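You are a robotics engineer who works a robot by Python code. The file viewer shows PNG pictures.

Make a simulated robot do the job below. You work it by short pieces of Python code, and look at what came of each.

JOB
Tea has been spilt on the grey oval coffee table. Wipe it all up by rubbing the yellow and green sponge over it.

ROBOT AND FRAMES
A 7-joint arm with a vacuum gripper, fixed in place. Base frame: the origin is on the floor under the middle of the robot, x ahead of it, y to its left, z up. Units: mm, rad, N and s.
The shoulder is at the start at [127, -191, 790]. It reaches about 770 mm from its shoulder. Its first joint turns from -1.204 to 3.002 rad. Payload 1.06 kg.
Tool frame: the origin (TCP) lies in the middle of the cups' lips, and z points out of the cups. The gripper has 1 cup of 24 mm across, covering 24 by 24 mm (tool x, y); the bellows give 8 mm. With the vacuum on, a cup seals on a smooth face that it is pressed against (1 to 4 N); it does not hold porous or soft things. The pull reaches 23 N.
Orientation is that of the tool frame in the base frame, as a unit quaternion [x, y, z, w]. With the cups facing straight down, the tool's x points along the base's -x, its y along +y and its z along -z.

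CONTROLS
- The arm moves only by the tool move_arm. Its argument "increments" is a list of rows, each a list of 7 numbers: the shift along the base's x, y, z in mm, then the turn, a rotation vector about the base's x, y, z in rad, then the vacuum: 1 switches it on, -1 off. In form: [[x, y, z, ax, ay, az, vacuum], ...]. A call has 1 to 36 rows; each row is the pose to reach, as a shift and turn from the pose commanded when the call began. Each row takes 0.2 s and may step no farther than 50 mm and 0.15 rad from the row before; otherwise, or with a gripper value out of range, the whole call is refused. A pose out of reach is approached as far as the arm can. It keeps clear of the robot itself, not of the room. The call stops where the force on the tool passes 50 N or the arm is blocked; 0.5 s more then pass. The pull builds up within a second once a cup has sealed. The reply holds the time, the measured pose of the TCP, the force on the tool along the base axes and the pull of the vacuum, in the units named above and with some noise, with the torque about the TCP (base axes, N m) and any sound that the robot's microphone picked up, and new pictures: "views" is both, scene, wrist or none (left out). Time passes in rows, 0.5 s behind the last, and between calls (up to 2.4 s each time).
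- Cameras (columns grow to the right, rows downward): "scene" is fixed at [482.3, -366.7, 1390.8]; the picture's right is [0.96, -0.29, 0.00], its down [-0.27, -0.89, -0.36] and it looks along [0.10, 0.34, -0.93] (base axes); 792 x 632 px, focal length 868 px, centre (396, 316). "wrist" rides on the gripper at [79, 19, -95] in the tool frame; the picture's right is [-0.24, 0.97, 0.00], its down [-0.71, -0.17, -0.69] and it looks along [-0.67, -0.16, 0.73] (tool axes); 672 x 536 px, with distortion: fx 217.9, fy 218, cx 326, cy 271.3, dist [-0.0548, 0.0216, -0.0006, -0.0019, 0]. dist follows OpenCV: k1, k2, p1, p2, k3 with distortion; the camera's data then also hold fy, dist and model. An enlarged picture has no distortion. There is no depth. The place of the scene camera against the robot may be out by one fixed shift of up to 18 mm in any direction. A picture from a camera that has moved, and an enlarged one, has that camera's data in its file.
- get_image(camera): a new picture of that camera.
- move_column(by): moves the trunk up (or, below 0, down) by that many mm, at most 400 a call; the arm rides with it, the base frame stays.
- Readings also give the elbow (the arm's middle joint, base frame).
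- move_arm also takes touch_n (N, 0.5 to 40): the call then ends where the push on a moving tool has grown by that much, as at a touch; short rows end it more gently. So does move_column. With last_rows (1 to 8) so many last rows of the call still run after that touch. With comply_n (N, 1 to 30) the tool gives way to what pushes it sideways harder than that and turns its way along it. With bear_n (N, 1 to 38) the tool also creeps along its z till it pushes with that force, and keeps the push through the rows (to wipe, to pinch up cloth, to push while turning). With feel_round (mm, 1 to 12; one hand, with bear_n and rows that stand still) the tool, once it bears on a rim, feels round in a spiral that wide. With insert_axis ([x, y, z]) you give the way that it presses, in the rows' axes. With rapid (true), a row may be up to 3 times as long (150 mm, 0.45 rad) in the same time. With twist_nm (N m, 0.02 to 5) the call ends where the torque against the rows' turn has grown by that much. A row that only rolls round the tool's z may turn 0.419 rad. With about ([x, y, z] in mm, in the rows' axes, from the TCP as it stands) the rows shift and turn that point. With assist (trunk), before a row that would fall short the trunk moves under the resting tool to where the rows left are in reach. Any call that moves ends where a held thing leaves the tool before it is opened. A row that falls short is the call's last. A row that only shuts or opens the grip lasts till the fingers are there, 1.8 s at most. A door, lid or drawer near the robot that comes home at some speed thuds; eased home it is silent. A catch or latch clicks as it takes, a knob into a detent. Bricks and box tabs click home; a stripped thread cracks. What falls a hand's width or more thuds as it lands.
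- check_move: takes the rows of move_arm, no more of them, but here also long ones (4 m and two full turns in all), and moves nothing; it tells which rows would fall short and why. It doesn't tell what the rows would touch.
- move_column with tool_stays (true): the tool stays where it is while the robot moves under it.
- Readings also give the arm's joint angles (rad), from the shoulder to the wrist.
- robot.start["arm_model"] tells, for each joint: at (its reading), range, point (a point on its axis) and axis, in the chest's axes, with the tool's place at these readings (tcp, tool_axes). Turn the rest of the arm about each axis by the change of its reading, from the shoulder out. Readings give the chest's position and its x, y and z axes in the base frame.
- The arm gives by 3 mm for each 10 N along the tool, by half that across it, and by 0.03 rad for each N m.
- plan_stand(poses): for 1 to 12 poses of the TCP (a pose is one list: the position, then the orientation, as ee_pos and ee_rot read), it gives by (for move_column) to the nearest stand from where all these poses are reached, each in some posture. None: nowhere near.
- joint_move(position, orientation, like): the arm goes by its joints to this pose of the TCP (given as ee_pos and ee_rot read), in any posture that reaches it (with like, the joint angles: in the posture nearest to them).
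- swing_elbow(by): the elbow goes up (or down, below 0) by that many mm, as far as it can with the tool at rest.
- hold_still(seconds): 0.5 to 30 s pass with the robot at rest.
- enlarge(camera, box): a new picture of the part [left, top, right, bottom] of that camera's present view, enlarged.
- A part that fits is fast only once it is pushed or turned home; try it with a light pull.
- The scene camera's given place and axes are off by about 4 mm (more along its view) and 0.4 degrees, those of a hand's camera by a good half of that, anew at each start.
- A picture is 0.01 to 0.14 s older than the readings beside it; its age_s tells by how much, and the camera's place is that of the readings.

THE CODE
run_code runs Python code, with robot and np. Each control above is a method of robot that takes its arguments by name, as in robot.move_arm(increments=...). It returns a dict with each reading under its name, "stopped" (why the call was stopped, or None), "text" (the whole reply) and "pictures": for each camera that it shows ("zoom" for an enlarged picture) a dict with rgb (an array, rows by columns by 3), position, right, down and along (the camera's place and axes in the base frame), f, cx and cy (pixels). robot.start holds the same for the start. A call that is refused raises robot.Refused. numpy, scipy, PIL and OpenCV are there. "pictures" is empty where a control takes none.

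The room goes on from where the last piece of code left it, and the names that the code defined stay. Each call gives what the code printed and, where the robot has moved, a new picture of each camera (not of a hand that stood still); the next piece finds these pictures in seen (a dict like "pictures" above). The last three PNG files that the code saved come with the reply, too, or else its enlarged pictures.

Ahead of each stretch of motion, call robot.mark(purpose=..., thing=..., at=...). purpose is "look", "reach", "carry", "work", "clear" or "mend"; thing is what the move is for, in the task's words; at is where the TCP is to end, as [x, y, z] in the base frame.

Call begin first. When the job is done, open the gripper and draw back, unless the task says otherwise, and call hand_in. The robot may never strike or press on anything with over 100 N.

Request:
begin()

```text
The code runs in /workdir/runs/start0.
clock: 0.0
ee_pos: [426.1, 82.9, 818.4]
ee_rot: [0.0, 1.0, 0.001, 0.0]
contact_force: [0.1, -1.0, 1.1]
torque: [0.0, -0.01, 0.01]
pull: 0.1
joint angles: [2.615, 0.014, -1.175, 1.333, -1.395, 2.011, -1.73]
elbow: [419.4, -172.1, 877.7]
trunk travel left (down, up): [-92.0, 401.0]
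chest position: [113.7, 0.4, 804.5]
chest axes: [[0.7057, -0.0001, -0.7085], [0.0002, 1.0, 0.0], [0.7085, -0.0001, 0.7057]]
at 0 s; pictures: scene, wrist
```

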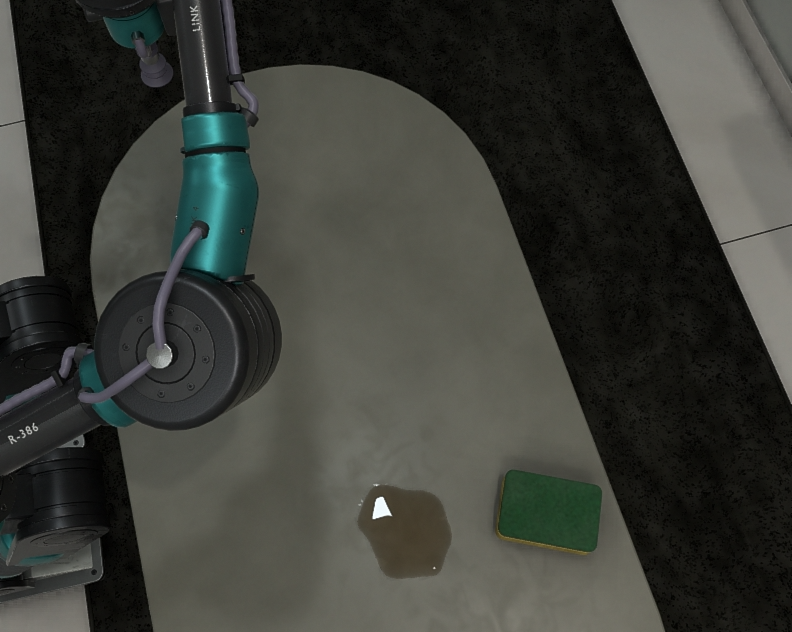

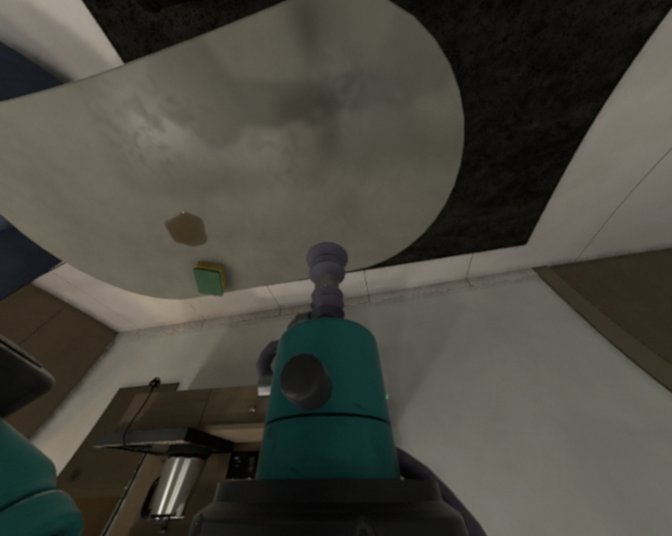

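```python
from PIL import Image
s=robot.start
print({k:v for k,v in s.items() if k!='pictures'})
for k,p in s['pictures'].items():
    print(k,{a:b for a,b in p.items() if a!='rgb'})
z1=robot.enlarge(camera='scene',box=[480,450,620,570])
z2=robot.enlarge(camera='scene',box=[330,465,480,595])
z3=robot.enlarge(camera='wrist',box=[140,195,260,310])
for z in (z1,z2,z3):
    print(z['text']); print({a:b for a,b in z['pictures']['zoom'].items() if a!='rgb'}, z['pictures']['zoom']['rgb'].shape)
```

```text
{'stopped': None, 'text': 'clock: 0.0\nee_pos: [426.1, 82.9, 818.4]\nee_rot: [0.0, 1.0, 0.001, 0.0]\ncontact_force: [0.1, -1.0, 1.1]\ntorque: [0.0, -0.01, 0.01]\npull: 0.1\njoint angles: [2.615, 0.014, -1.175, 1.333, -1.395, 2.011, -1.73]\nelbow: [419.4, -172.1, 877.7]\ntrunk travel left (down, up): [-92.0, 401.0]\nchest position: [113.7, 0.4, 804.5]\nchest axes: [[0.7057, -0.0001, -0.7085], [0.0002, 1.0, 0.0], [0.7085, -0.0001, 0.7057]]', 'clock': 0.0, 'ee_pos': [426.1, 82.9, 818.4], 'ee_rot': [0.0, 1.0, 0.001, 0.0], 'contact_force': [0.1, -1.0, 1.1], 'torque': [0.0, -0.01, 0.01], 'pull': 0.1, 'joint angles': [2.615, 0.014, -1.175, 1.333, -1.395, 2.011, -1.73], 'elbow': [419.4, -172.1, 877.7], 'trunk travel left (down, up)': [-92.0, 401.0], 'chest position': [113.7, 0.4, 804.5], 'chest axes': [[0.7057, -0.0001, -0.7085], [0.0002, 1.0, 0.0], [0.7085, -0.0001, 0.7057]], 'arm_model': {'at': [2.61485, 0.01309, -1.17478, 1.33413, -1.39469, 2.00992, -1.72927], 'range': [[-1.15192, 2.96706], [-0.40143, 2.56563], [-2.56563, 2.56563], [0.03491, 2.51327], [-2.86234, 2.86234], [-2.00713, 2.00713], [-3.00197, 3.00197]], 'point': [[20.0, -124.4, 0.0], [20.0, -191.4, 0.0], [65.5, -192.6, 78.2], [162.2, -168.9, 266.6], [160.6, -95.8, 325.1], [81.3, 82.8, 359.5], [120.2, 82.8, 320.7]], 'axis':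 [[0.0, -1.0, 0.0], [0.8645, 0.0, -0.5027], [0.5026, -0.0131, 0.8644], [-0.8001, -0.3857, 0.4594], [-0.2004, 0.8938, 0.4013], [-0.6968, 0.1579, -0.6997], [0.7086, 0.0, -0.7057]], 'slides': [False, False, False, False, False, False, False], 'tcp': [210.9, 82.7, 230.4], 'tool_axes': [[-0.7057, 0.0001, -0.7086], [0.0001, 1.0, 0.0001], [0.7086, 0.0, -0.7057]]}}
scene {'position': array([ 482.3, -366.7, 1390.8]), 'right': array([ 0.9577, -0.2879,  0.    ]), 'down': array([-0.2686, -0.8936, -0.3596]), 'along': array([ 0.1035,  0.3444, -0.9331]), 'f': 868.2, 'cx': 396.0, 'cy': 316.0, 'age_s': 0.126}
wrist {'position': array([346.7, 101.8, 913.9]), 'right': array([ 2.349e-01,  9.720e-01, -3.000e-04]), 'down': array([ 0.7082, -0.171 ,  0.6849]), 'along': array([ 0.6658, -0.1611, -0.7286]), 'f': 217.9, 'cx': 326.0, 'cy': 271.3, 'fy': 218.0, 'dist': array([-0.0548,  0.0216, -0.0006, -0.0019,  0.    ]), 'model': 'radial', 'age_s': 0.035}
5.27 times; it has an f, cx and cy of its own
{'position': array([ 482.3, -366.7, 1390.8]), 'right': array([ 0.9577, -0.2879,  0.    ]), 'down': array([-0.2686, -0.8936, -0.3596]), 'along': array([ 0.1035,  0.3444, -0.9331]), 'f': 4572.5, 'cx': -415.1, 'cy': -705.7, 'age_s': 0.126} (632, 792, 3)
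4.86 times; it has an f, cx and cy of its own
{'position': array([ 482.3, -366.7, 1390.8]), 'right': array([ 0.9577, -0.2879,  0.    ]), 'down': array([-0.2686, -0.8936, -0.3596]), 'along': array([ 0.1035,  0.3444, -0.9331]), 'f': 4220.8, 'cx': 352.2, 'cy': -724.4, 'age_s': 0.126} (632, 792, 3)
4.55 times; it has an f, cx and cy of its own
{'position': array([346.7, 101.8, 913.9]), 'right': array([ 2.349e-01,  9.720e-01, -3.000e-04]), 'down': array([ 0.7082, -0.171 ,  0.6849]), 'along': array([ 0.6658, -0.1611, -0.7286]), 'f': 991.4, 'cx': 921.0, 'cy': 356.2, 'age_s': 0.035} (538, 672, 3)
at 0 s; pictures: 002_zoom.png, 003_zoom.png, 004_zoom.png
```

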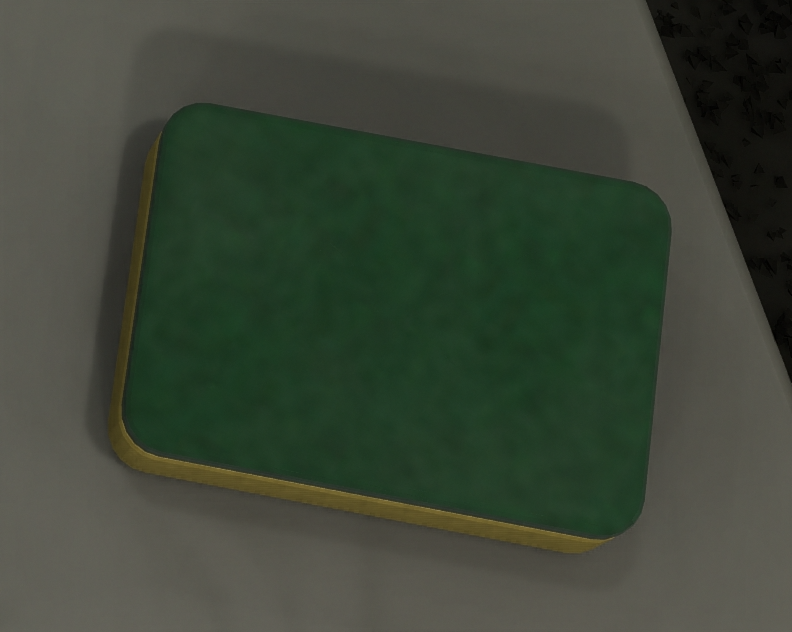

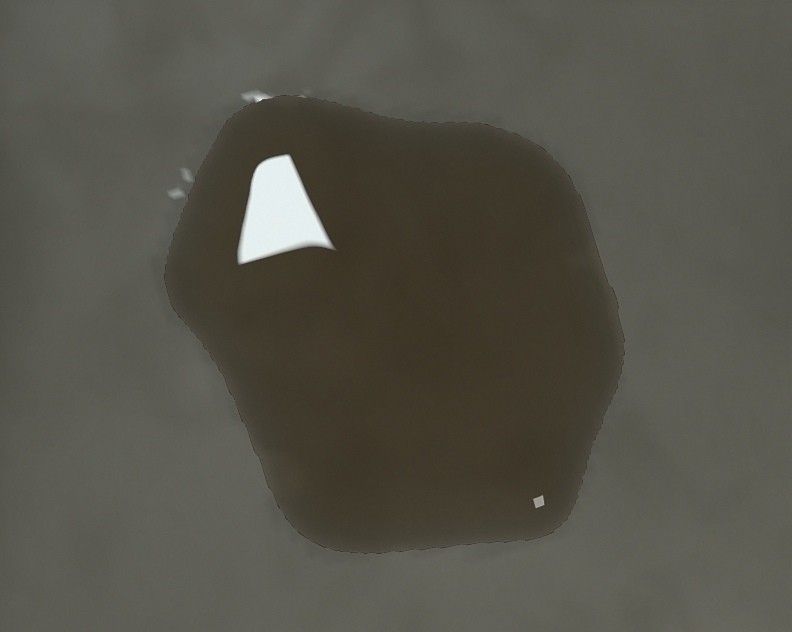

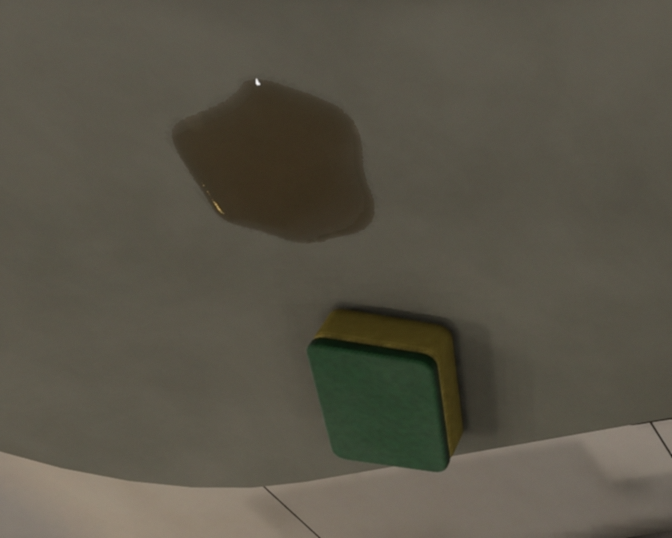

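```python
import cv2
from scipy.optimize import least_squares
from scipy.spatial import cKDTree
from scipy.spatial.transform import Rotation as R
def rays(p,uv):
    uv=np.atleast_2d(np.array(uv,float))
    if 'dist' in p:
        K=np.array([[p['f'],0,p['cx']],[0,p['fy'],p['cy']],[0,0,1]])
        n=cv2.undistortPoints(uv.reshape(-1,1,2),K,np.array(p['dist'])).reshape(-1,2)
    else:
        n=(uv-[p['cx'],p['cy']])/p['f']
    return n[:,:1]*p['right']+n[:,1:]*p['down']+p['along']
def onz(p,uv,z):
    d=rays(p,uv); t=(z-p['position'][2])/d[:,2]
    return p['position']+d*t[:,None]
def proj(p,P):
    P=np.atleast_2d(np.array(P,float))-p['position']
    c=np.stack([P@p['right'],P@p['down'],P@p['along']],1)
    if 'dist' in p:
        K=np.array([[p['f'],0,p['cx']],[0,p['fy'],p['cy']],[0,0,1]])
        return cv2.projectPoints(c,np.zeros(3),np.zeros(3),K,np.array(p['dist']))[0].reshape(-1,2)
    return c[:,:2]/c[:,2:]*p['f']+[p['cx'],p['cy']]
def contour(m):
    m=cv2.morphologyEx(m.astype(np.uint8),cv2.MORPH_OPEN,np.ones((3,3)))
    cs,_=cv2.findContours(m,cv2.RETR_EXTERNAL,cv2.CHAIN_APPROX_NONE)
    return max(cs,key=cv2.contourArea).reshape(-1,2).astype(float)
def green(p):
    a=cv2.GaussianBlur(p['rgb'],(0,0),1).astype(float)
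    return (a[...,1]>a[...,0]*1.25)&(a[...,1]>a[...,2]*1.15)&(a[...,1]>28)
def brown(p):
    a=cv2.GaussianBlur(p['rgb'],(0,0),1.5).astype(float)
    return (a[...,2]<58)
P1,P2,P3=[z['pictures']['zoom'] for z in (z1,z2,z3)]
cs=contour(green(P1)); cw=contour(green(P3))
def cen(c):
    m=cv2.moments(c[:,:2].astype(np.float32)); return np.array([m['m10'],m['m01']])/m['m00'], m['m00']
print(P2['rgb'][300,100],P2['rgb'][300,180],P2['rgb'][300,400],P3['rgb'][160,100],P3['rgb'][160,200],P3['rgb'][160,280])
m=brown(P3); m[280:]=0; m[:50]=0
ts=contour(brown(P2)); tw=contour(m)
for z in range(380,540,10):
    a=onz(P1,cs,z); b=onz(P3,cw,z); c=onz(P2,ts,z); d=onz(P3,tw,z)
    print(z,cen(a)[0].round(1),cen(b)[0].round(1),np.round(cv2.minAreaRect(a[:,:2].astype(np.float32))[1],1),np.round(cv2.minAreaRect(b[:,:2].astype(np.float32))[1],1),'|',cen(c)[0].round(1),cen(d)[0].round(1),round(cen(c)[1]),round(cen(d)[1]))
```

```text
[91 90 83] [68 64 53] [61 53 39] [90 86 74] [58 50 34] [58 47 31]
380 [ 695.7 -273.5] [ 792.3 -438.6] [ 77.2 112.9] [ 89.5 131.1] | [ 529.9 -246.9] [ 583.1 -368.9] 8131 10506
390 [ 693.6 -274.4] [ 783.9 -428.5] [ 76.4 111.7] [ 87.8 128.6] | [ 529.4 -248. ] [ 578.7 -360.1] 7971 10117
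400 [ 691.5 -275.3] [ 775.6 -418.3] [ 75.6 110.6] [ 86.1 126.2] | [ 529.  -249.2] [ 574.3 -351.3] 7812 9734
410 [ 689.3 -276.2] [ 767.2 -408.2] [ 74.9 109.5] [ 84.5 123.7] | [ 528.5 -250.4] [ 569.8 -342.5] 7655 9359
420 [ 687.2 -277.2] [ 758.9 -398.1] [ 74.1 108.4] [ 82.8 121.3] | [ 528.  -251.6] [ 565.4 -333.7] 7500 8991
430 [ 685.1 -278.1] [ 750.5 -388. ] [ 73.3 107.3] [ 81.1 118.8] | [ 527.6 -252.8] [ 561.  -324.9] 7346 8631
440 [ 683. -279.] [ 742.2 -377.9] [ 72.6 106.2] [ 79.4 116.3] | [ 527.1 -254. ] [ 556.5 -316. ] 7194 8278
450 [ 680.9 -279.9] [ 733.9 -367.7] [ 71.8 105. ] [ 77.8 113.9] | [ 526.6 -255.2] [ 552.1 -307.2] 7044 7932
460 [ 678.8 -280.8] [ 725.5 -357.6] [ 71.1 103.9] [ 76.1 111.4] | [ 526.1 -256.3] [ 547.7 -298.4] 6895 7594
470 [ 676.7 -281.8] [ 717.2 -347.5] [ 70.3 102.8] [ 74.4 109. ] | [ 525.7 -257.5] [ 543.3 -289.6] 6747 7263
480 [ 674.6 -282.7] [ 708.8 -337.4] [ 69.5 101.7] [ 72.7 106.5] | [ 525.2 -258.7] [ 538.8 -280.8] 6602 6939
490 [ 672.5 -283.6] [ 700.5 -327.2] [ 68.8 100.6] [ 71.1 104.1] | [ 524.7 -259.9] [ 534.4 -271.9] 6457 6623
500 [ 670.4 -284.5] [ 692.1 -317.1] [68.  99.5] [ 69.4 101.6] | [ 524.3 -261.1] [ 530.  -263.1] 6315 6314
510 [ 668.2 -285.5] [ 683.8 -307. ] [67.2 98.3] [67.7 99.2] | [ 523.8 -262.3] [ 525.5 -254.3] 6174 6013
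520 [ 666.1 -286.4] [ 675.4 -296.9] [66.5 97.2] [66.  96.7] | [ 523.3 -263.5] [ 521.1 -245.5] 6034 5719
530 [ 664.  -287.3] [ 667.1 -286.8] [65.7 96.1] [64.3 94.2] | [ 522.8 -264.6] [ 516.7 -236.7] 5897 5432
at 0 s; pictures: none, as the robot has not moved
```

```python
def topview(p,z,x0=380,x1=780,y0=-400,y1=-100,sc=2.5,grid=True):
    xs=np.arange(x0,x1,1/sc); ys=np.arange(y1,y0,-1/sc)
    X,Y=np.meshgrid(xs,ys)
    uv=proj(p,np.stack([X.ravel(),Y.ravel(),np.full(X.size,z)],1)).reshape(*X.shape,2).astype(np.float32)
    im=cv2.remap(p['rgb'],uv[...,0],uv[...,1],cv2.INTER_LINEAR)
    if grid:
        for x in range(int(np.ceil(x0/50)*50),x1,50):
            cv2.line(im,(int((x-x0)*sc),0),(int((x-x0)*sc),im.shape[0]),(0,120,255),1); cv2.putText(im,str(x),(int((x-x0)*sc)+2,12),0,0.45,(255,255,0))
        for y in range(int(np.ceil(y0/50)*50),y1,50):
            cv2.line(im,(0,int((y1-y)*sc)),(im.shape[1],int((y1-y)*sc)),(0,120,255),1); cv2.putText(im,str(y),(2,int((y1-y)*sc)-2),0,0.45,(255,255,0))
    return im
S0=s['pictures']['scene']
Image.fromarray(topview(S0,502,x0=200,x1=800,y0=-420,y1=50,sc=1.6)).save('top.png')
a=onz(P1,cs,530); print(cv2.minAreaRect(a[:,:2].astype(np.float32)), cv2.boxPoints(cv2.minAreaRect(a[:,:2].astype(np.float32))))
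b=onz(P3,cw,530); print(cv2.minAreaRect(b[:,:2].astype(np.float32)))
pud=onz(P2,ts,502); print(pud.min(0),pud.max(0))
q=[0,1,0,0]
print(robot.plan_stand(poses=[[665,-287,560]+q,[665,-287,515]+q,[450,-200,515]+q,[450,-330,515]+q,[590,-200,515]+q,[590,-350,515]+q])['text'])
d=np.array([665,-287,580])-s['ee_pos']
print(robot.check_move(increments=[list(d)+[0,0,0,-1],list(d+[0,0,-60])+[0,0,0,-1],list(d+[-220,0,-60])+[0,0,0,-1],list(d+[-220,90,-60])+[0,0,0,-1]])['text'])
zz=robot.enlarge(camera='scene',box=[80,40,700,632])
zc=robot.enlarge(camera='scene',box=[90,0,230,110])
Image.fromarray(zc['pictures']['zoom']['rgb']).save('cup.png')
print(proj(zc['pictures']['zoom'],s['ee_pos']))
```

```text
((664.021728515625, -287.29608154296875), (65.71070098876953, 96.1075668334961), 62.639888763427734) [[ 606.2437  -294.39145]
 [ 691.6003  -338.5607 ]
 [ 721.79974 -280.2007 ]
 [ 636.4432  -236.03146]]
((667.273193359375, -286.6630554199219), (64.34992980957031, 94.24799346923828), 63.26763916015625)
[ 480.29100282 -309.74402412  502.        ] [ 566.78442328 -211.35997277  502.        ]
by: 0.0
would fall short: row 1, 2 (row 1: joint 7 at its end (1 is at the shoulder); short by 8.0 mm and 0.0 rad; another posture of the arm reaches the last pose; with assist the robot looks for a place from which the rows are in reach)
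[[413.50078342 487.57443671]]
at 0 s; pictures: scene, wrist, top.png, cup.png
```

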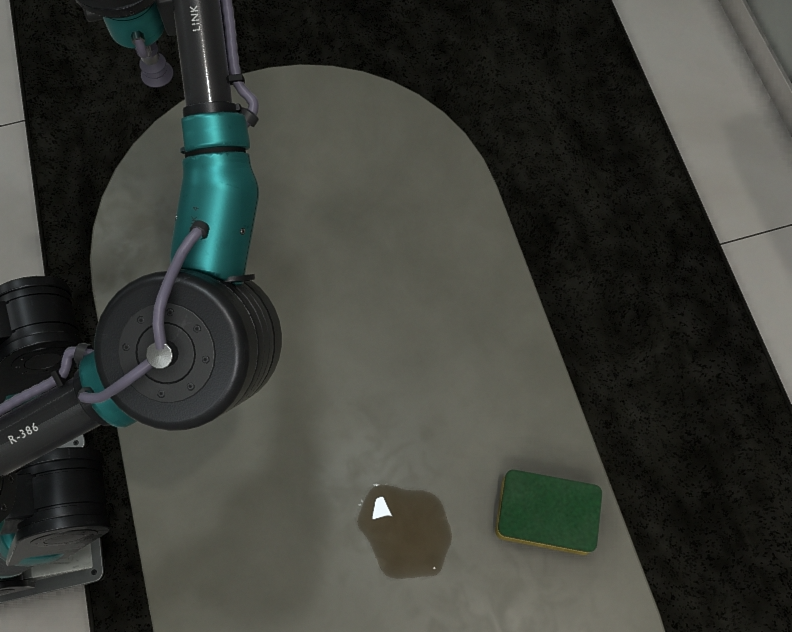

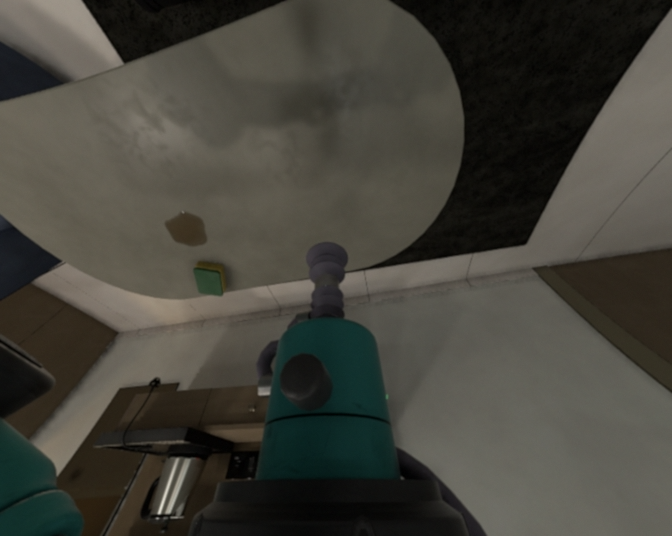

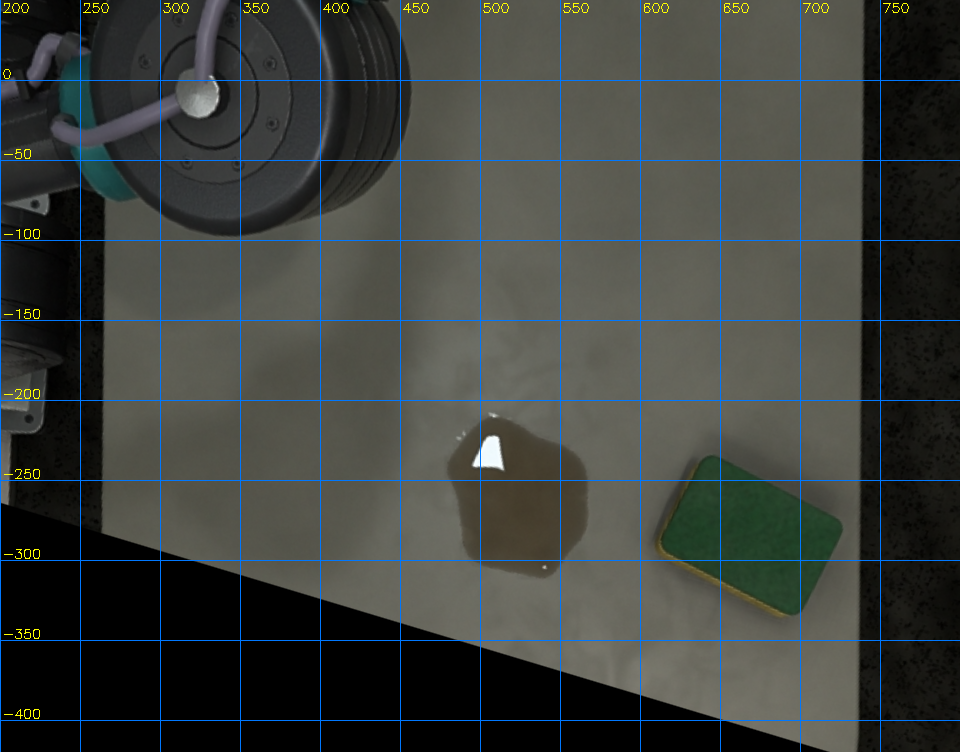

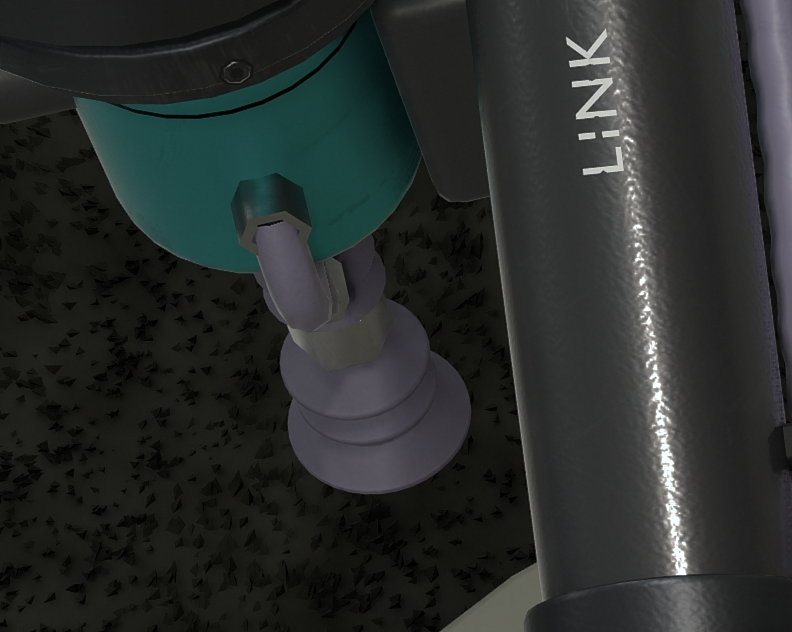

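```python
p0=np.array(s['ee_pos'])
for yaw in (-0.6,-1.0,-1.3,-1.6):
    pts=[[666,-294,590],[666,-294,505],[440,-310,505],[440,-220,505],[600,-200,505],[530,-370,505],[666,-294,505],[666,-294,650]]
    rows=[list(np.array(p)-p0)+[0,0,yaw,-1] for p in pts]
    print(yaw,robot.check_move(increments=rows)['text'])
```

```text
-0.6 every row is in reach
-1.0 every row is in reach
-1.3 every row is in reach
-1.6 every row is in reach
at 0 s; pictures: scene, wrist
```

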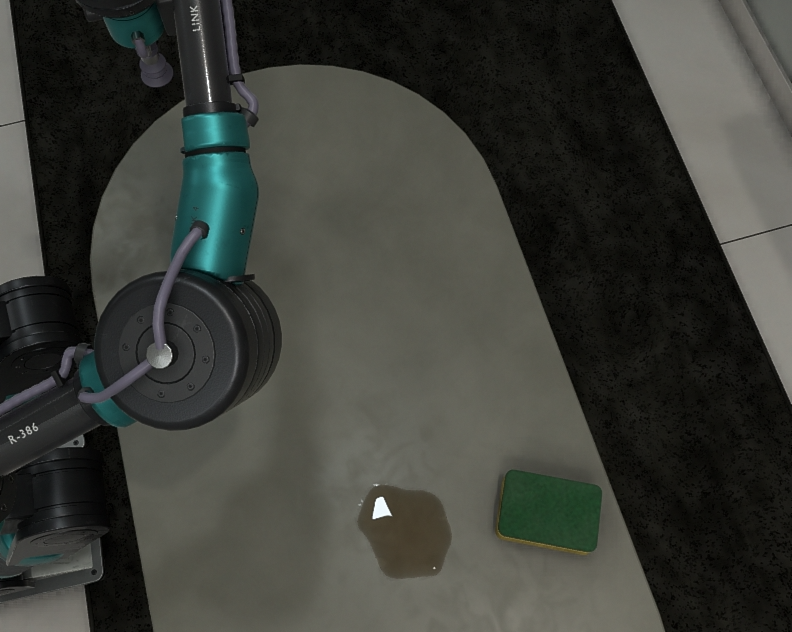

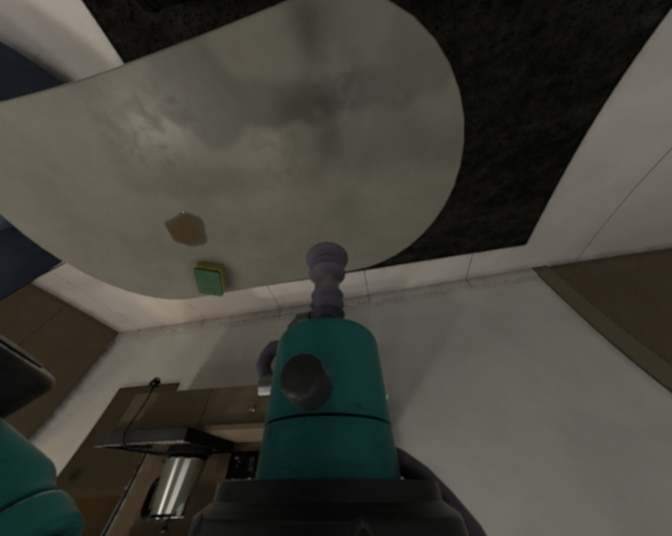

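```python
tgt=np.array([666,-294,585.])
robot.mark(purpose='reach',thing='yellow and green sponge',at=tgt.tolist())
N=17; rows=[]
for i in range(1,N+1):
    t=i/N; u=3*t*t-2*t**3
    d=(tgt-p0)*np.array([u,u,u**1.4])
    rows.append(d.tolist()+[0,0,-1.3*u,-1])
print(np.linalg.norm(np.diff(np.array(rows)[:,:3],axis=0),axis=1).max())
r=robot.move_arm(increments=rows,views='both'); print(r['text'])
cmd=tgt.copy()
```

```text
45.10625420710729
clock: 3.9
ee_pos: [665.6, -294.3, 582.8]
ee_rot: [0.604, 0.797, 0.001, -0.002]
contact_force: [0.4, -0.1, 0.7]
torque: [0.0, -0.01, 0.02]
pull: 0.1
joint angles: [2.304, 0.618, -1.548, 0.681, -1.588, 1.532, -1.782]
elbow: [393.1, -342.4, 776.8]
joints allow a turn about the tool's z of: [4.712, -1.222]
trunk travel left (down, up): [-92.0, 401.0]
chest position: [113.6, 0.4, 804.7]
chest axes: [[0.7059, 0.0, -0.7084], [0.0, 1.0, 0.0], [0.7084, 0.0, 0.7059]]
at 4 s; pictures: scene, wrist
```

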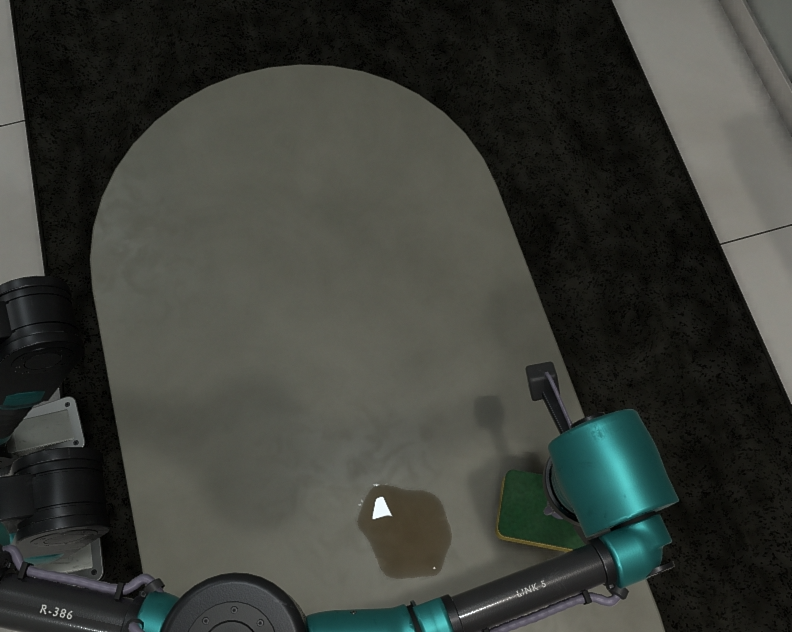

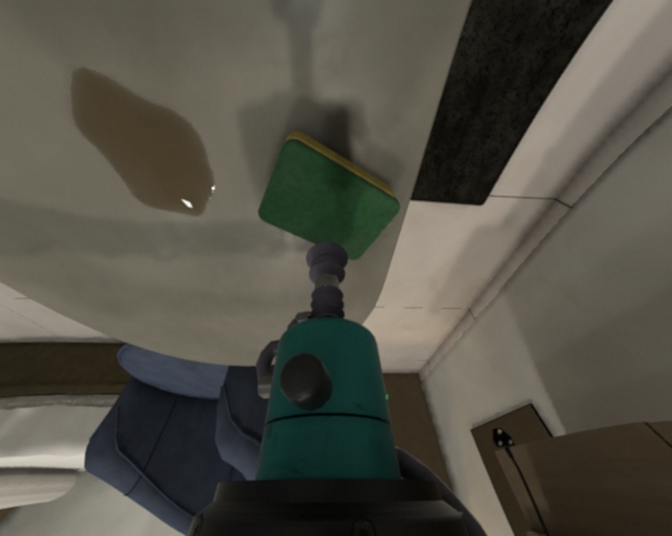

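```python
W1=seen['wrist']; S1=seen['scene']
Q1=robot.enlarge(camera='wrist',box=[235,115,425,275])['pictures']['zoom']
Q2=robot.enlarge(camera='wrist',box=[45,50,245,230])['pictures']['zoom']
cq=contour(green(Q1))
hull=cv2.convexHull(cq.astype(np.float32)).reshape(-1,2)
a=cv2.GaussianBlur(Q2['rgb'],(0,0),1.5).astype(float)
tq=contour(a[...,2]/a[...,0]<0.72)
for z in range(480,540,5):
    A=onz(Q1,hull,z); B=onz(P3,cw,z); C=onz(Q2,tq,z); D=onz(P3,tw,z); E=onz(P2,ts,z)
    ra=cv2.minAreaRect(A[:,:2].astype(np.float32))
    print(z,np.round(ra[0],1),np.round(ra[1],1),round(ra[2],1),cen(B)[0].round(1),'|',cen(C)[0].round(1),round(cen(C)[1]),cen(D)[0].round(1),round(cen(D)[1]),cen(E)[0].round(1),round(cen(E)[1]))
```

```text
480 [ 667.9 -316.2] [ 84.9 123.3] 63.2 [ 708.8 -337.4] | [ 516.5 -271.9] 7176 [ 538.8 -280.8] 6939 [ 525.2 -258.7] 6602
485 [ 667.8 -313.6] [ 82.8 120.2] 63.2 [ 704.6 -332.3] | [ 520.1 -270.4] 6819 [ 536.6 -276.4] 6780 [ 525.  -259.3] 6529
490 [ 667.6 -311. ] [ 80.7 117.1] 63.2 [ 700.5 -327.2] | [ 523.8 -268.9] 6471 [ 534.4 -271.9] 6623 [ 524.7 -259.9] 6457
495 [ 667.5 -308.4] [ 78.5 114. ] 63.2 [ 696.3 -322.2] | [ 527.5 -267.4] 6131 [ 532.2 -267.5] 6468 [ 524.5 -260.5] 6386
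500 [ 667.3 -305.8] [ 76.4 110.9] 63.2 [ 692.1 -317.1] | [ 531.1 -266. ] 5802 [ 530.  -263.1] 6314 [ 524.3 -261.1] 6315
505 [ 667.2 -303.2] [ 74.2 107.8] 63.2 [ 688.  -312.1] | [ 534.8 -264.5] 5481 [ 527.8 -258.7] 6163 [ 524.  -261.7] 6244
510 [ 667.  -300.6] [ 72.1 104.7] 63.2 [ 683.8 -307. ] | [ 538.5 -263. ] 5169 [ 525.5 -254.3] 6013 [ 523.8 -262.3] 6174
515 [ 666.9 -298. ] [ 70.  101.5] 63.2 [ 679.6 -301.9] | [ 542.1 -261.5] 4866 [ 523.3 -249.9] 5865 [ 523.6 -262.9] 6104
520 [ 666.7 -295.4] [67.8 98.4] 63.2 [ 675.4 -296.9] | [ 545.8 -260. ] 4573 [ 521.1 -245.5] 5719 [ 523.3 -263.5] 6034
525 [ 666.5 -292.8] [65.7 95.3] 63.2 [ 671.3 -291.8] | [ 549.5 -258.6] 4289 [ 518.9 -241.1] 5575 [ 523.1 -264. ] 5965
530 [ 666.4 -290.2] [63.5 92.2] 63.2 [ 667.1 -286.8] | [ 553.1 -257.1] 4013 [ 516.7 -236.7] 5432 [ 522.8 -264.6] 5897
535 [ 666.2 -287.6] [61.4 89.1] 63.2 [ 662.9 -281.7] | [ 556.8 -255.6] 3747 [ 514.5 -232.3] 5292 [ 522.6 -265.2] 5828
at 4 s; pictures: 017_zoom.png, 018_zoom.png
```

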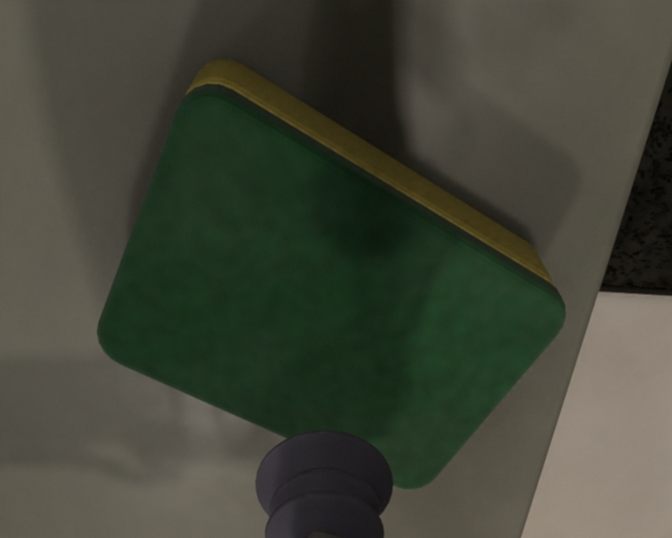

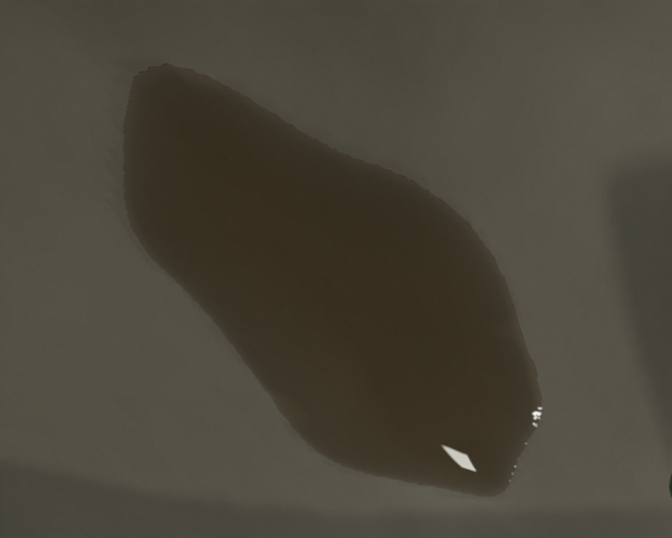

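```python
robot.mark(purpose='reach',thing='yellow and green sponge',at=[666.5,-294.5,520])
r=robot.move_arm(increments=[[0.2,0,-12,0,0,0,-1],[0.5,-0.2,-30,0,0,0,-1],[0.6,-0.3,-43,0,0,0,-1],[0.6,-0.3,-49,0,0,0,-1]]); print(r['ee_pos'],r['contact_force'])
r=robot.move_arm(increments=[[0,0,-3*i,0,0,0,1] for i in range(1,11)],touch_n=4,views='both'); print(r['text'])
```

```text
[666.3, -293.9, 534.5] [-0.6, -0.3, -0.2]
clock: 6.7
ee_pos: [667.2, -295.4, 525.6]
ee_rot: [0.604, 0.797, 0.001, -0.002]
contact_force: [-0.7, 0.3, 2.7]
torque: [0.02, 0.01, -0.02]
pull: 0.1
joint angles: [2.197, 0.578, -1.545, 0.599, -1.592, 1.426, -1.826]
elbow: [393.3, -330.9, 751.9]
joints allow a turn about the tool's z of: [4.712, -1.047]
trunk travel left (down, up): [-92.0, 400.0]
chest position: [113.4, 0.5, 804.8]
chest axes: [[0.706, -0.0001, -0.7082], [0.0, 1.0, -0.0001], [0.7082, 0.0001, 0.706]]
stopped in row 6: the force on the tool changed by as much as was asked; the commanded pose now lies on the row's line, as far along as the tool got
at 7 s; pictures: scene, wrist
```

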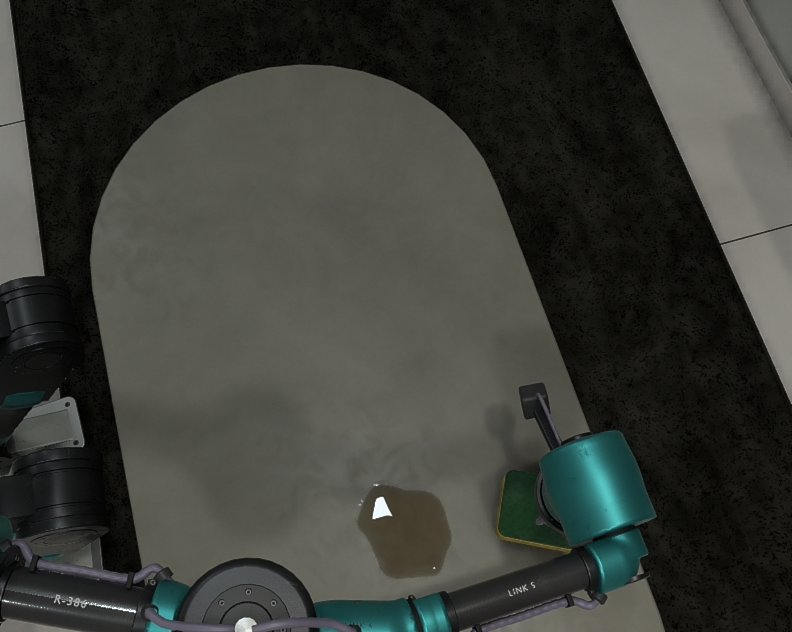

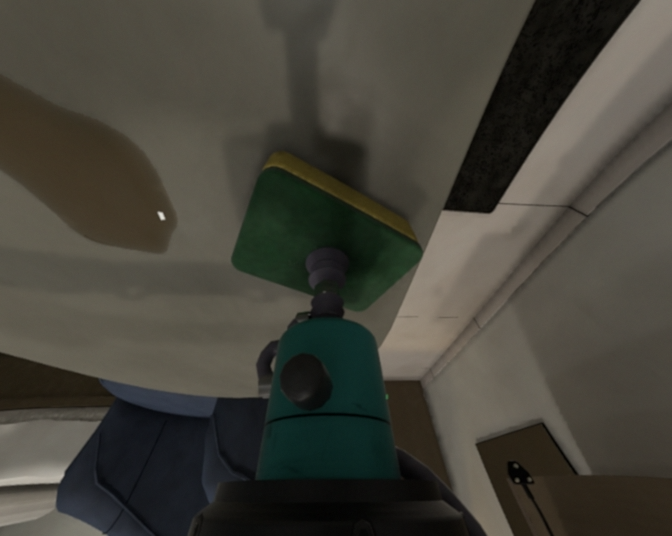

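```python
g=robot.get_image(camera='wrist'); print(g['text'])
Q3=robot.enlarge(camera='wrist',box=[210,135,440,325])['pictures']['zoom']
h3=cv2.convexHull(contour(green(Q3)).astype(np.float32)).reshape(-1,2)
for z in range(520,536,2):
    ra=cv2.minAreaRect(onz(Q1,hull,z)[:,:2].astype(np.float32)); rb=cv2.minAreaRect(onz(Q3,h3,z)[:,:2].astype(np.float32))
    print(z,np.round(ra[0],1),np.round(ra[1],1),round(ra[2],1),'|',np.round(rb[0],1),np.round(rb[1],1),round(rb[2],1))
print(proj(Q3,r['ee_pos']),proj(Q1,[665.6,-294.3,582.8]))
```

```text
taken
520 [ 666.7 -295.4] [67.8 98.4] 63.2 | [ 651.1 -287.1] [70.2 61.2] 64.2
522 [ 666.6 -294.4] [67.  97.2] 63.2 | [ 651.4 -285.6] [68.7 60. ] 64.2
524 [ 666.6 -293.3] [66.1 95.9] 63.2 | [ 651.7 -284.1] [67.3 58.7] 64.2
526 [ 666.5 -292.3] [65.2 94.7] 63.2 | [ 651.9 -282.6] [65.9 57.5] 64.2
528 [ 666.5 -291.3] [64.4 93.5] 63.2 | [ 652.2 -281.2] [64.5 56.3] 64.2
530 [ 666.4 -290.2] [63.5 92.2] 63.2 | [ 652.5 -279.7] [63.1 55. ] 64.2
532 [ 666.3 -289.2] [62.7 91. ] 63.2 | [ 652.8 -278.2] [61.7 53.8] 64.2
534 [ 666.3 -288.2] [61.8 89.7] 63.2 | [ 653.1 -276.7] [60.3 52.6] 64.2
[[332.80796864 365.22146644]] [[325.96695566 491.94569969]]
at 7 s; pictures: 023_zoom.png
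```

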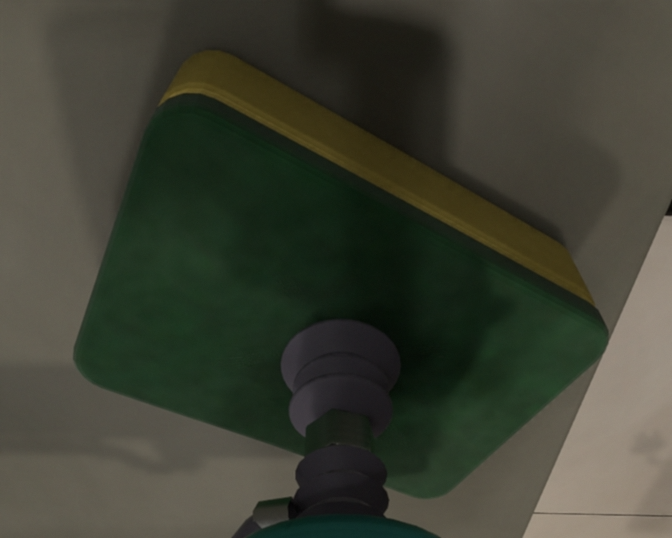

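```python
def ghull(p):
    a=cv2.GaussianBlur(p['rgb'],(0,0),1).astype(float)
    m=(a[...,1]>a[...,0]*1.3)&(a[...,1]>a[...,2]*1.3)&(a[...,1]>18)
    m=cv2.morphologyEx(m.astype(np.uint8),cv2.MORPH_OPEN,np.ones((5,5)))
    n,lab,st,_=cv2.connectedComponentsWithStats(m)
    keep=np.isin(lab,[i for i in range(1,n) if st[i,4]>800])
    pts=np.argwhere(keep)[:,::-1].astype(np.float32)
    return cv2.convexHull(pts).reshape(-1,2)
h3=ghull(Q3); h1=ghull(Q1)
for z in range(520,536,2):
    ra=cv2.minAreaRect(onz(Q1,h1,z)[:,:2].astype(np.float32)); rb=cv2.minAreaRect(onz(Q3,h3,z)[:,:2].astype(np.float32))
    print(z,np.round(ra[0],1),np.round(ra[1],1),round(ra[2],1),'|',np.round(rb[0],1),np.round(rb[1],1),round(rb[2],1))
```

```text
520 [ 666.7 -295.4] [67.7 98.3] 63.1 | [ 668.6 -296. ] [70.1 99.7] 63.5
522 [ 666.6 -294.4] [66.8 97.1] 63.1 | [ 668.5 -294.3] [68.7 97.7] 63.5
524 [ 666.6 -293.3] [66.  95.8] 63.1 | [ 668.5 -292.7] [67.3 95.7] 63.5
526 [ 666.5 -292.3] [65.1 94.6] 63.1 | [ 668.4 -291. ] [65.9 93.7] 63.5
528 [ 666.4 -291.3] [64.2 93.3] 63.1 | [ 668.3 -289.4] [64.5 91.7] 63.5
530 [ 666.4 -290.2] [63.4 92.1] 63.1 | [ 668.3 -287.7] [63.1 89.7] 63.5
532 [ 666.3 -289.2] [62.5 90.9] 63.1 | [ 668.2 -286. ] [61.7 87.7] 63.5
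534 [ 666.3 -288.2] [61.7 89.6] 63.1 | [ 668.1 -284.4] [60.2 85.7] 63.5
at 7 s; pictures: none, as the robot has not moved
```

```python
robot.mark(purpose='work',thing='yellow and green sponge',at=[630,-293,520])
rows=[[0,0,0,0,0,0,1]]*3+[[-x,x*0.05,0,0,0,0,1] for x in (2,6,12,19,26,32,36)]
r=robot.move_arm(increments=rows,bear_n=8,views='both'); print(r['text'])
def sponge(z=526):
    Q=robot.enlarge(camera='wrist',box=[195,125,465,345])['pictures']['zoom']
    rb=cv2.minAreaRect(onz(Q,ghull(Q),z)[:,:2].astype(np.float32))
    print('sponge',np.round(rb[0],1),np.round(rb[1],1),round(rb[2],1)); return rb
sponge()
```

```text
clock: 9.1
ee_pos: [632.4, -293.3, 518.3]
ee_rot: [0.603, 0.798, 0.002, 0.0]
contact_force: [3.3, -0.7, 5.1]
torque: [0.06, 0.01, 0.04]
pull: 0.0
joint angles: [2.176, 0.735, -1.553, 0.911, -1.611, 1.403, -1.669]
elbow: [368.0, -371.8, 745.6]
joints allow a turn about the tool's z of: [4.538, -1.222]
trunk travel left (down, up): [-92.0, 400.0]
chest position: [113.4, 0.5, 804.8]
chest axes: [[0.7061, -0.0001, -0.7082], [0.0, 1.0, -0.0001], [0.7082, 0.0001, 0.7061]]
sponge [ 642.9 -295. ] [ 64.6 104.3] 53.8
at 9 s; pictures: scene, wrist, 025_zoom.png
```

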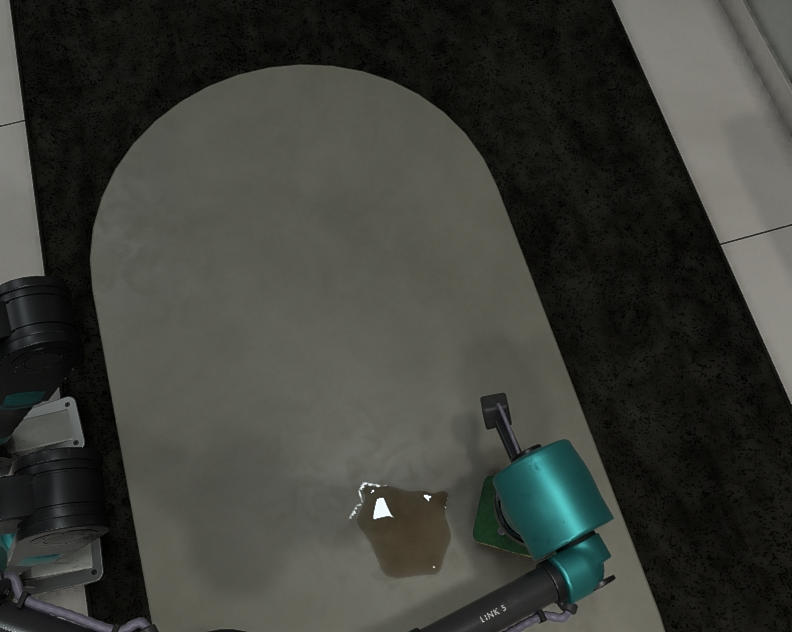

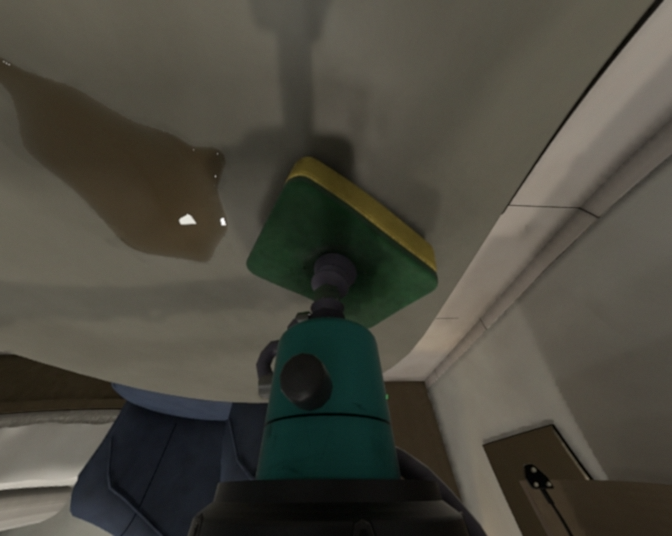

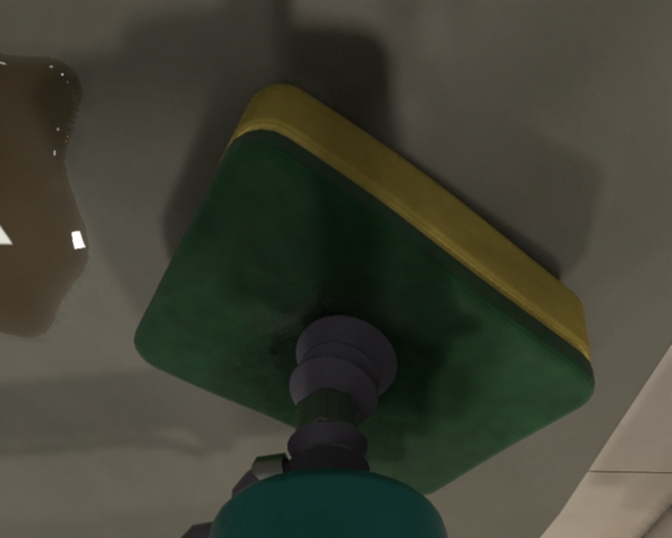

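```python
def rr(L,W,rad,n=12):
    pts=[]
    for cx,cy,a0 in ((1,1,0),(-1,1,90),(-1,-1,180),(1,-1,270)):
        for a in np.radians(np.linspace(a0,a0+90,n)):
            pts.append([cx*(L/2-rad)+rad*np.cos(a),cy*(W/2-rad)+rad*np.sin(a),0])
    return np.array(pts)
def sd(p,L,W,rad):
    q=np.abs(p)-[L/2-rad,W/2-rad]
    return np.linalg.norm(np.maximum(q,0),axis=1)+np.minimum(q.max(1),0)-rad
def edgepts(p):
    a=cv2.GaussianBlur(p['rgb'],(0,0),1).astype(float)
    m=(a[...,1]>a[...,0]*1.3)&(a[...,1]>a[...,2]*1.3)&(a[...,1]>18)
    m=cv2.morphologyEx(m.astype(np.uint8),cv2.MORPH_OPEN,np.ones((5,5)))
    cs_,_=cv2.findContours(m,cv2.RETR_EXTERNAL,cv2.CHAIN_APPROX_NONE)
    pts=np.vstack([c.reshape(-1,2) for c in cs_ if cv2.contourArea(c)>800]).astype(np.float32)
    h=cv2.convexHull(pts)
    return np.array([q for q in pts if abs(cv2.pointPolygonTest(h,(float(q[0]),float(q[1])),True))<2.5])[::3]
def fit(p,c0,L=94,W=65.3,rad=8,yaw=-0.5):
    d=rays(p,edgepts(p))
    def res(x):
        M=(R.from_rotvec([x[3],x[4],0])*R.from_rotvec([0,0,x[5]])).as_matrix()
        n=M[:,2]; t=((x[:3]-p['position'])@n)/(d@n)
        P=(p['position']+d*t[:,None]-x[:3])@M
        return sd(P[:,:2],L,W,rad)
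    o=min((least_squares(res,np.r_[c0,0,0,yaw+dy],loss='soft_l1',f_scale=0.4) for dy in (0,-0.7,0.7,1.4)),key=lambda o:round(o.cost,1))
    print('centre',o.x[:3].round(1),'tilt xy, yaw',np.degrees(o.x[3:]).round(1),'rms',np.sqrt(np.mean(o.fun**2)).round(2)); return o.x
Q4=robot.enlarge(camera='wrist',box=[195,125,465,345])['pictures']['zoom']
fit(Q1,[667,-292,526]);fit(Q3,[667,-292,526]);fit(Q4,[636,-292,526])
Z=robot.enlarge(camera='scene',box=[330,430,580,610])
```

```text
centre [ 666.2 -292.6  525.6] tilt xy, yaw [  0.4  -1.  -26.7] rms 0.13
centre [ 668.2 -291.9  525.3] tilt xy, yaw [  0.2   0.2 -27.1] rms 0.29
centre [ 640.7 -293.   527.7] tilt xy, yaw [  0.1  -6.1 -32.7] rms 0.68
at 9 s; pictures: 027_zoom.png, 028_zoom.png
```

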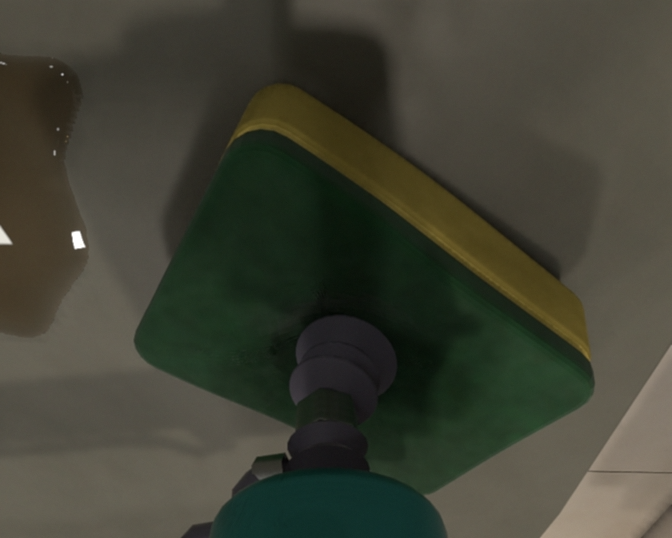

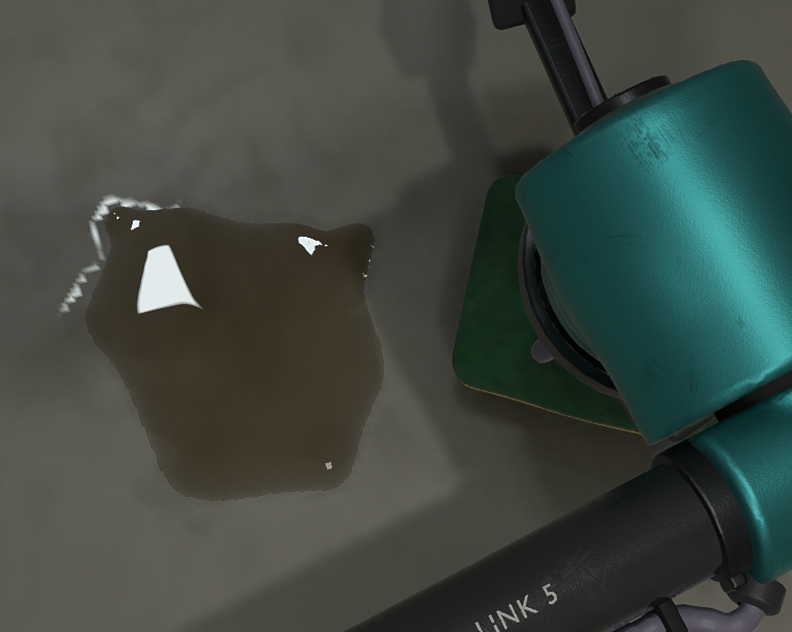

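```python
ang=np.radians(-32); U=np.array([np.cos(ang),np.sin(ang)]); V=np.array([-U[1],U[0]]); C0=np.array([526,-266.])
def uv(u,v): return C0+u*U+v*V
def toUV(p): d=np.array(p)[...,:2]-C0; return np.stack([d@U,d@V],-1)
cmd=np.array([630.6,-292.5])
print(toUV(cmd))
def path_rows(pts,step=9,ramp=2):
    pts=np.array(pts,float); L=np.r_[0,np.cumsum(np.linalg.norm(np.diff(pts,axis=0),axis=1))]
    n=int(np.ceil(L[-1]/step))+ramp
    w=np.ones(n)
    for i in range(ramp): w[i]=w[-1-i]=(i+1)/(ramp+1)
    ss=np.cumsum(w)/w.sum()*L[-1]
    return np.stack([np.interp(ss,L,pts[:,k]) for k in range(2)],1)
def wipe(pts,step=9,bear=6,dyaw=0,purpose='work',thing='spilt tea'):
    global cmd,r
    P=path_rows([cmd]+list(pts),step); n=len(P)
    robot.mark(purpose=purpose,thing=thing,at=[float(P[-1,0]),float(P[-1,1]),518.])
    r=robot.move_arm(increments=[[float(p[0]-cmd[0]),float(p[1]-cmd[1]),0,0,0,dyaw*(i+1)/n,-1] for i,p in enumerate(P)],bear_n=bear)
    print(r['text']); 
    cmd=P[-1].copy() if not r['stopped'] else np.array(r['ee_pos'][:2])
def look():
    Q=robot.enlarge(camera='wrist',box=[180,115,480,355])['pictures']['zoom']
    x=fit(Q,np.r_[r['ee_pos'][:2],526]); print('offset from TCP',(x[:2]-r['ee_pos'][:2]).round(1),'uv',toUV(x).round(1)); return x
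wipe([uv(25,35)])
x=look()
```

```text
[102.74869136  32.95628049]
clock: 11.7
ee_pos: [565.9, -250.4, 517.6]
ee_rot: [0.607, 0.795, 0.002, 0.001]
contact_force: [3.0, -1.6, 5.9]
torque: [0.02, 0.02, -0.02]
pull: 0.1
joint angles: [2.162, 0.881, -1.564, 1.358, -1.663, 1.398, -1.353]
elbow: [337.8, -408.7, 750.0]
joints allow a turn about the tool's z of: [4.363, -1.571]
trunk travel left (down, up): [-92.0, 400.0]
chest position: [113.4, 0.4, 804.8]
chest axes: [[0.706, 0.0, -0.7082], [0.0, 1.0, 0.0], [0.7082, 0.0, 0.706]]
centre [ 576.3 -254.1  527.5] tilt xy, yaw [-262.8 -476.9  153.3] rms 0.65
offset from TCP [10.4 -3.7] uv [36.4 36.8]
at 12 s; pictures: scene, wrist, 030_zoom.png
```

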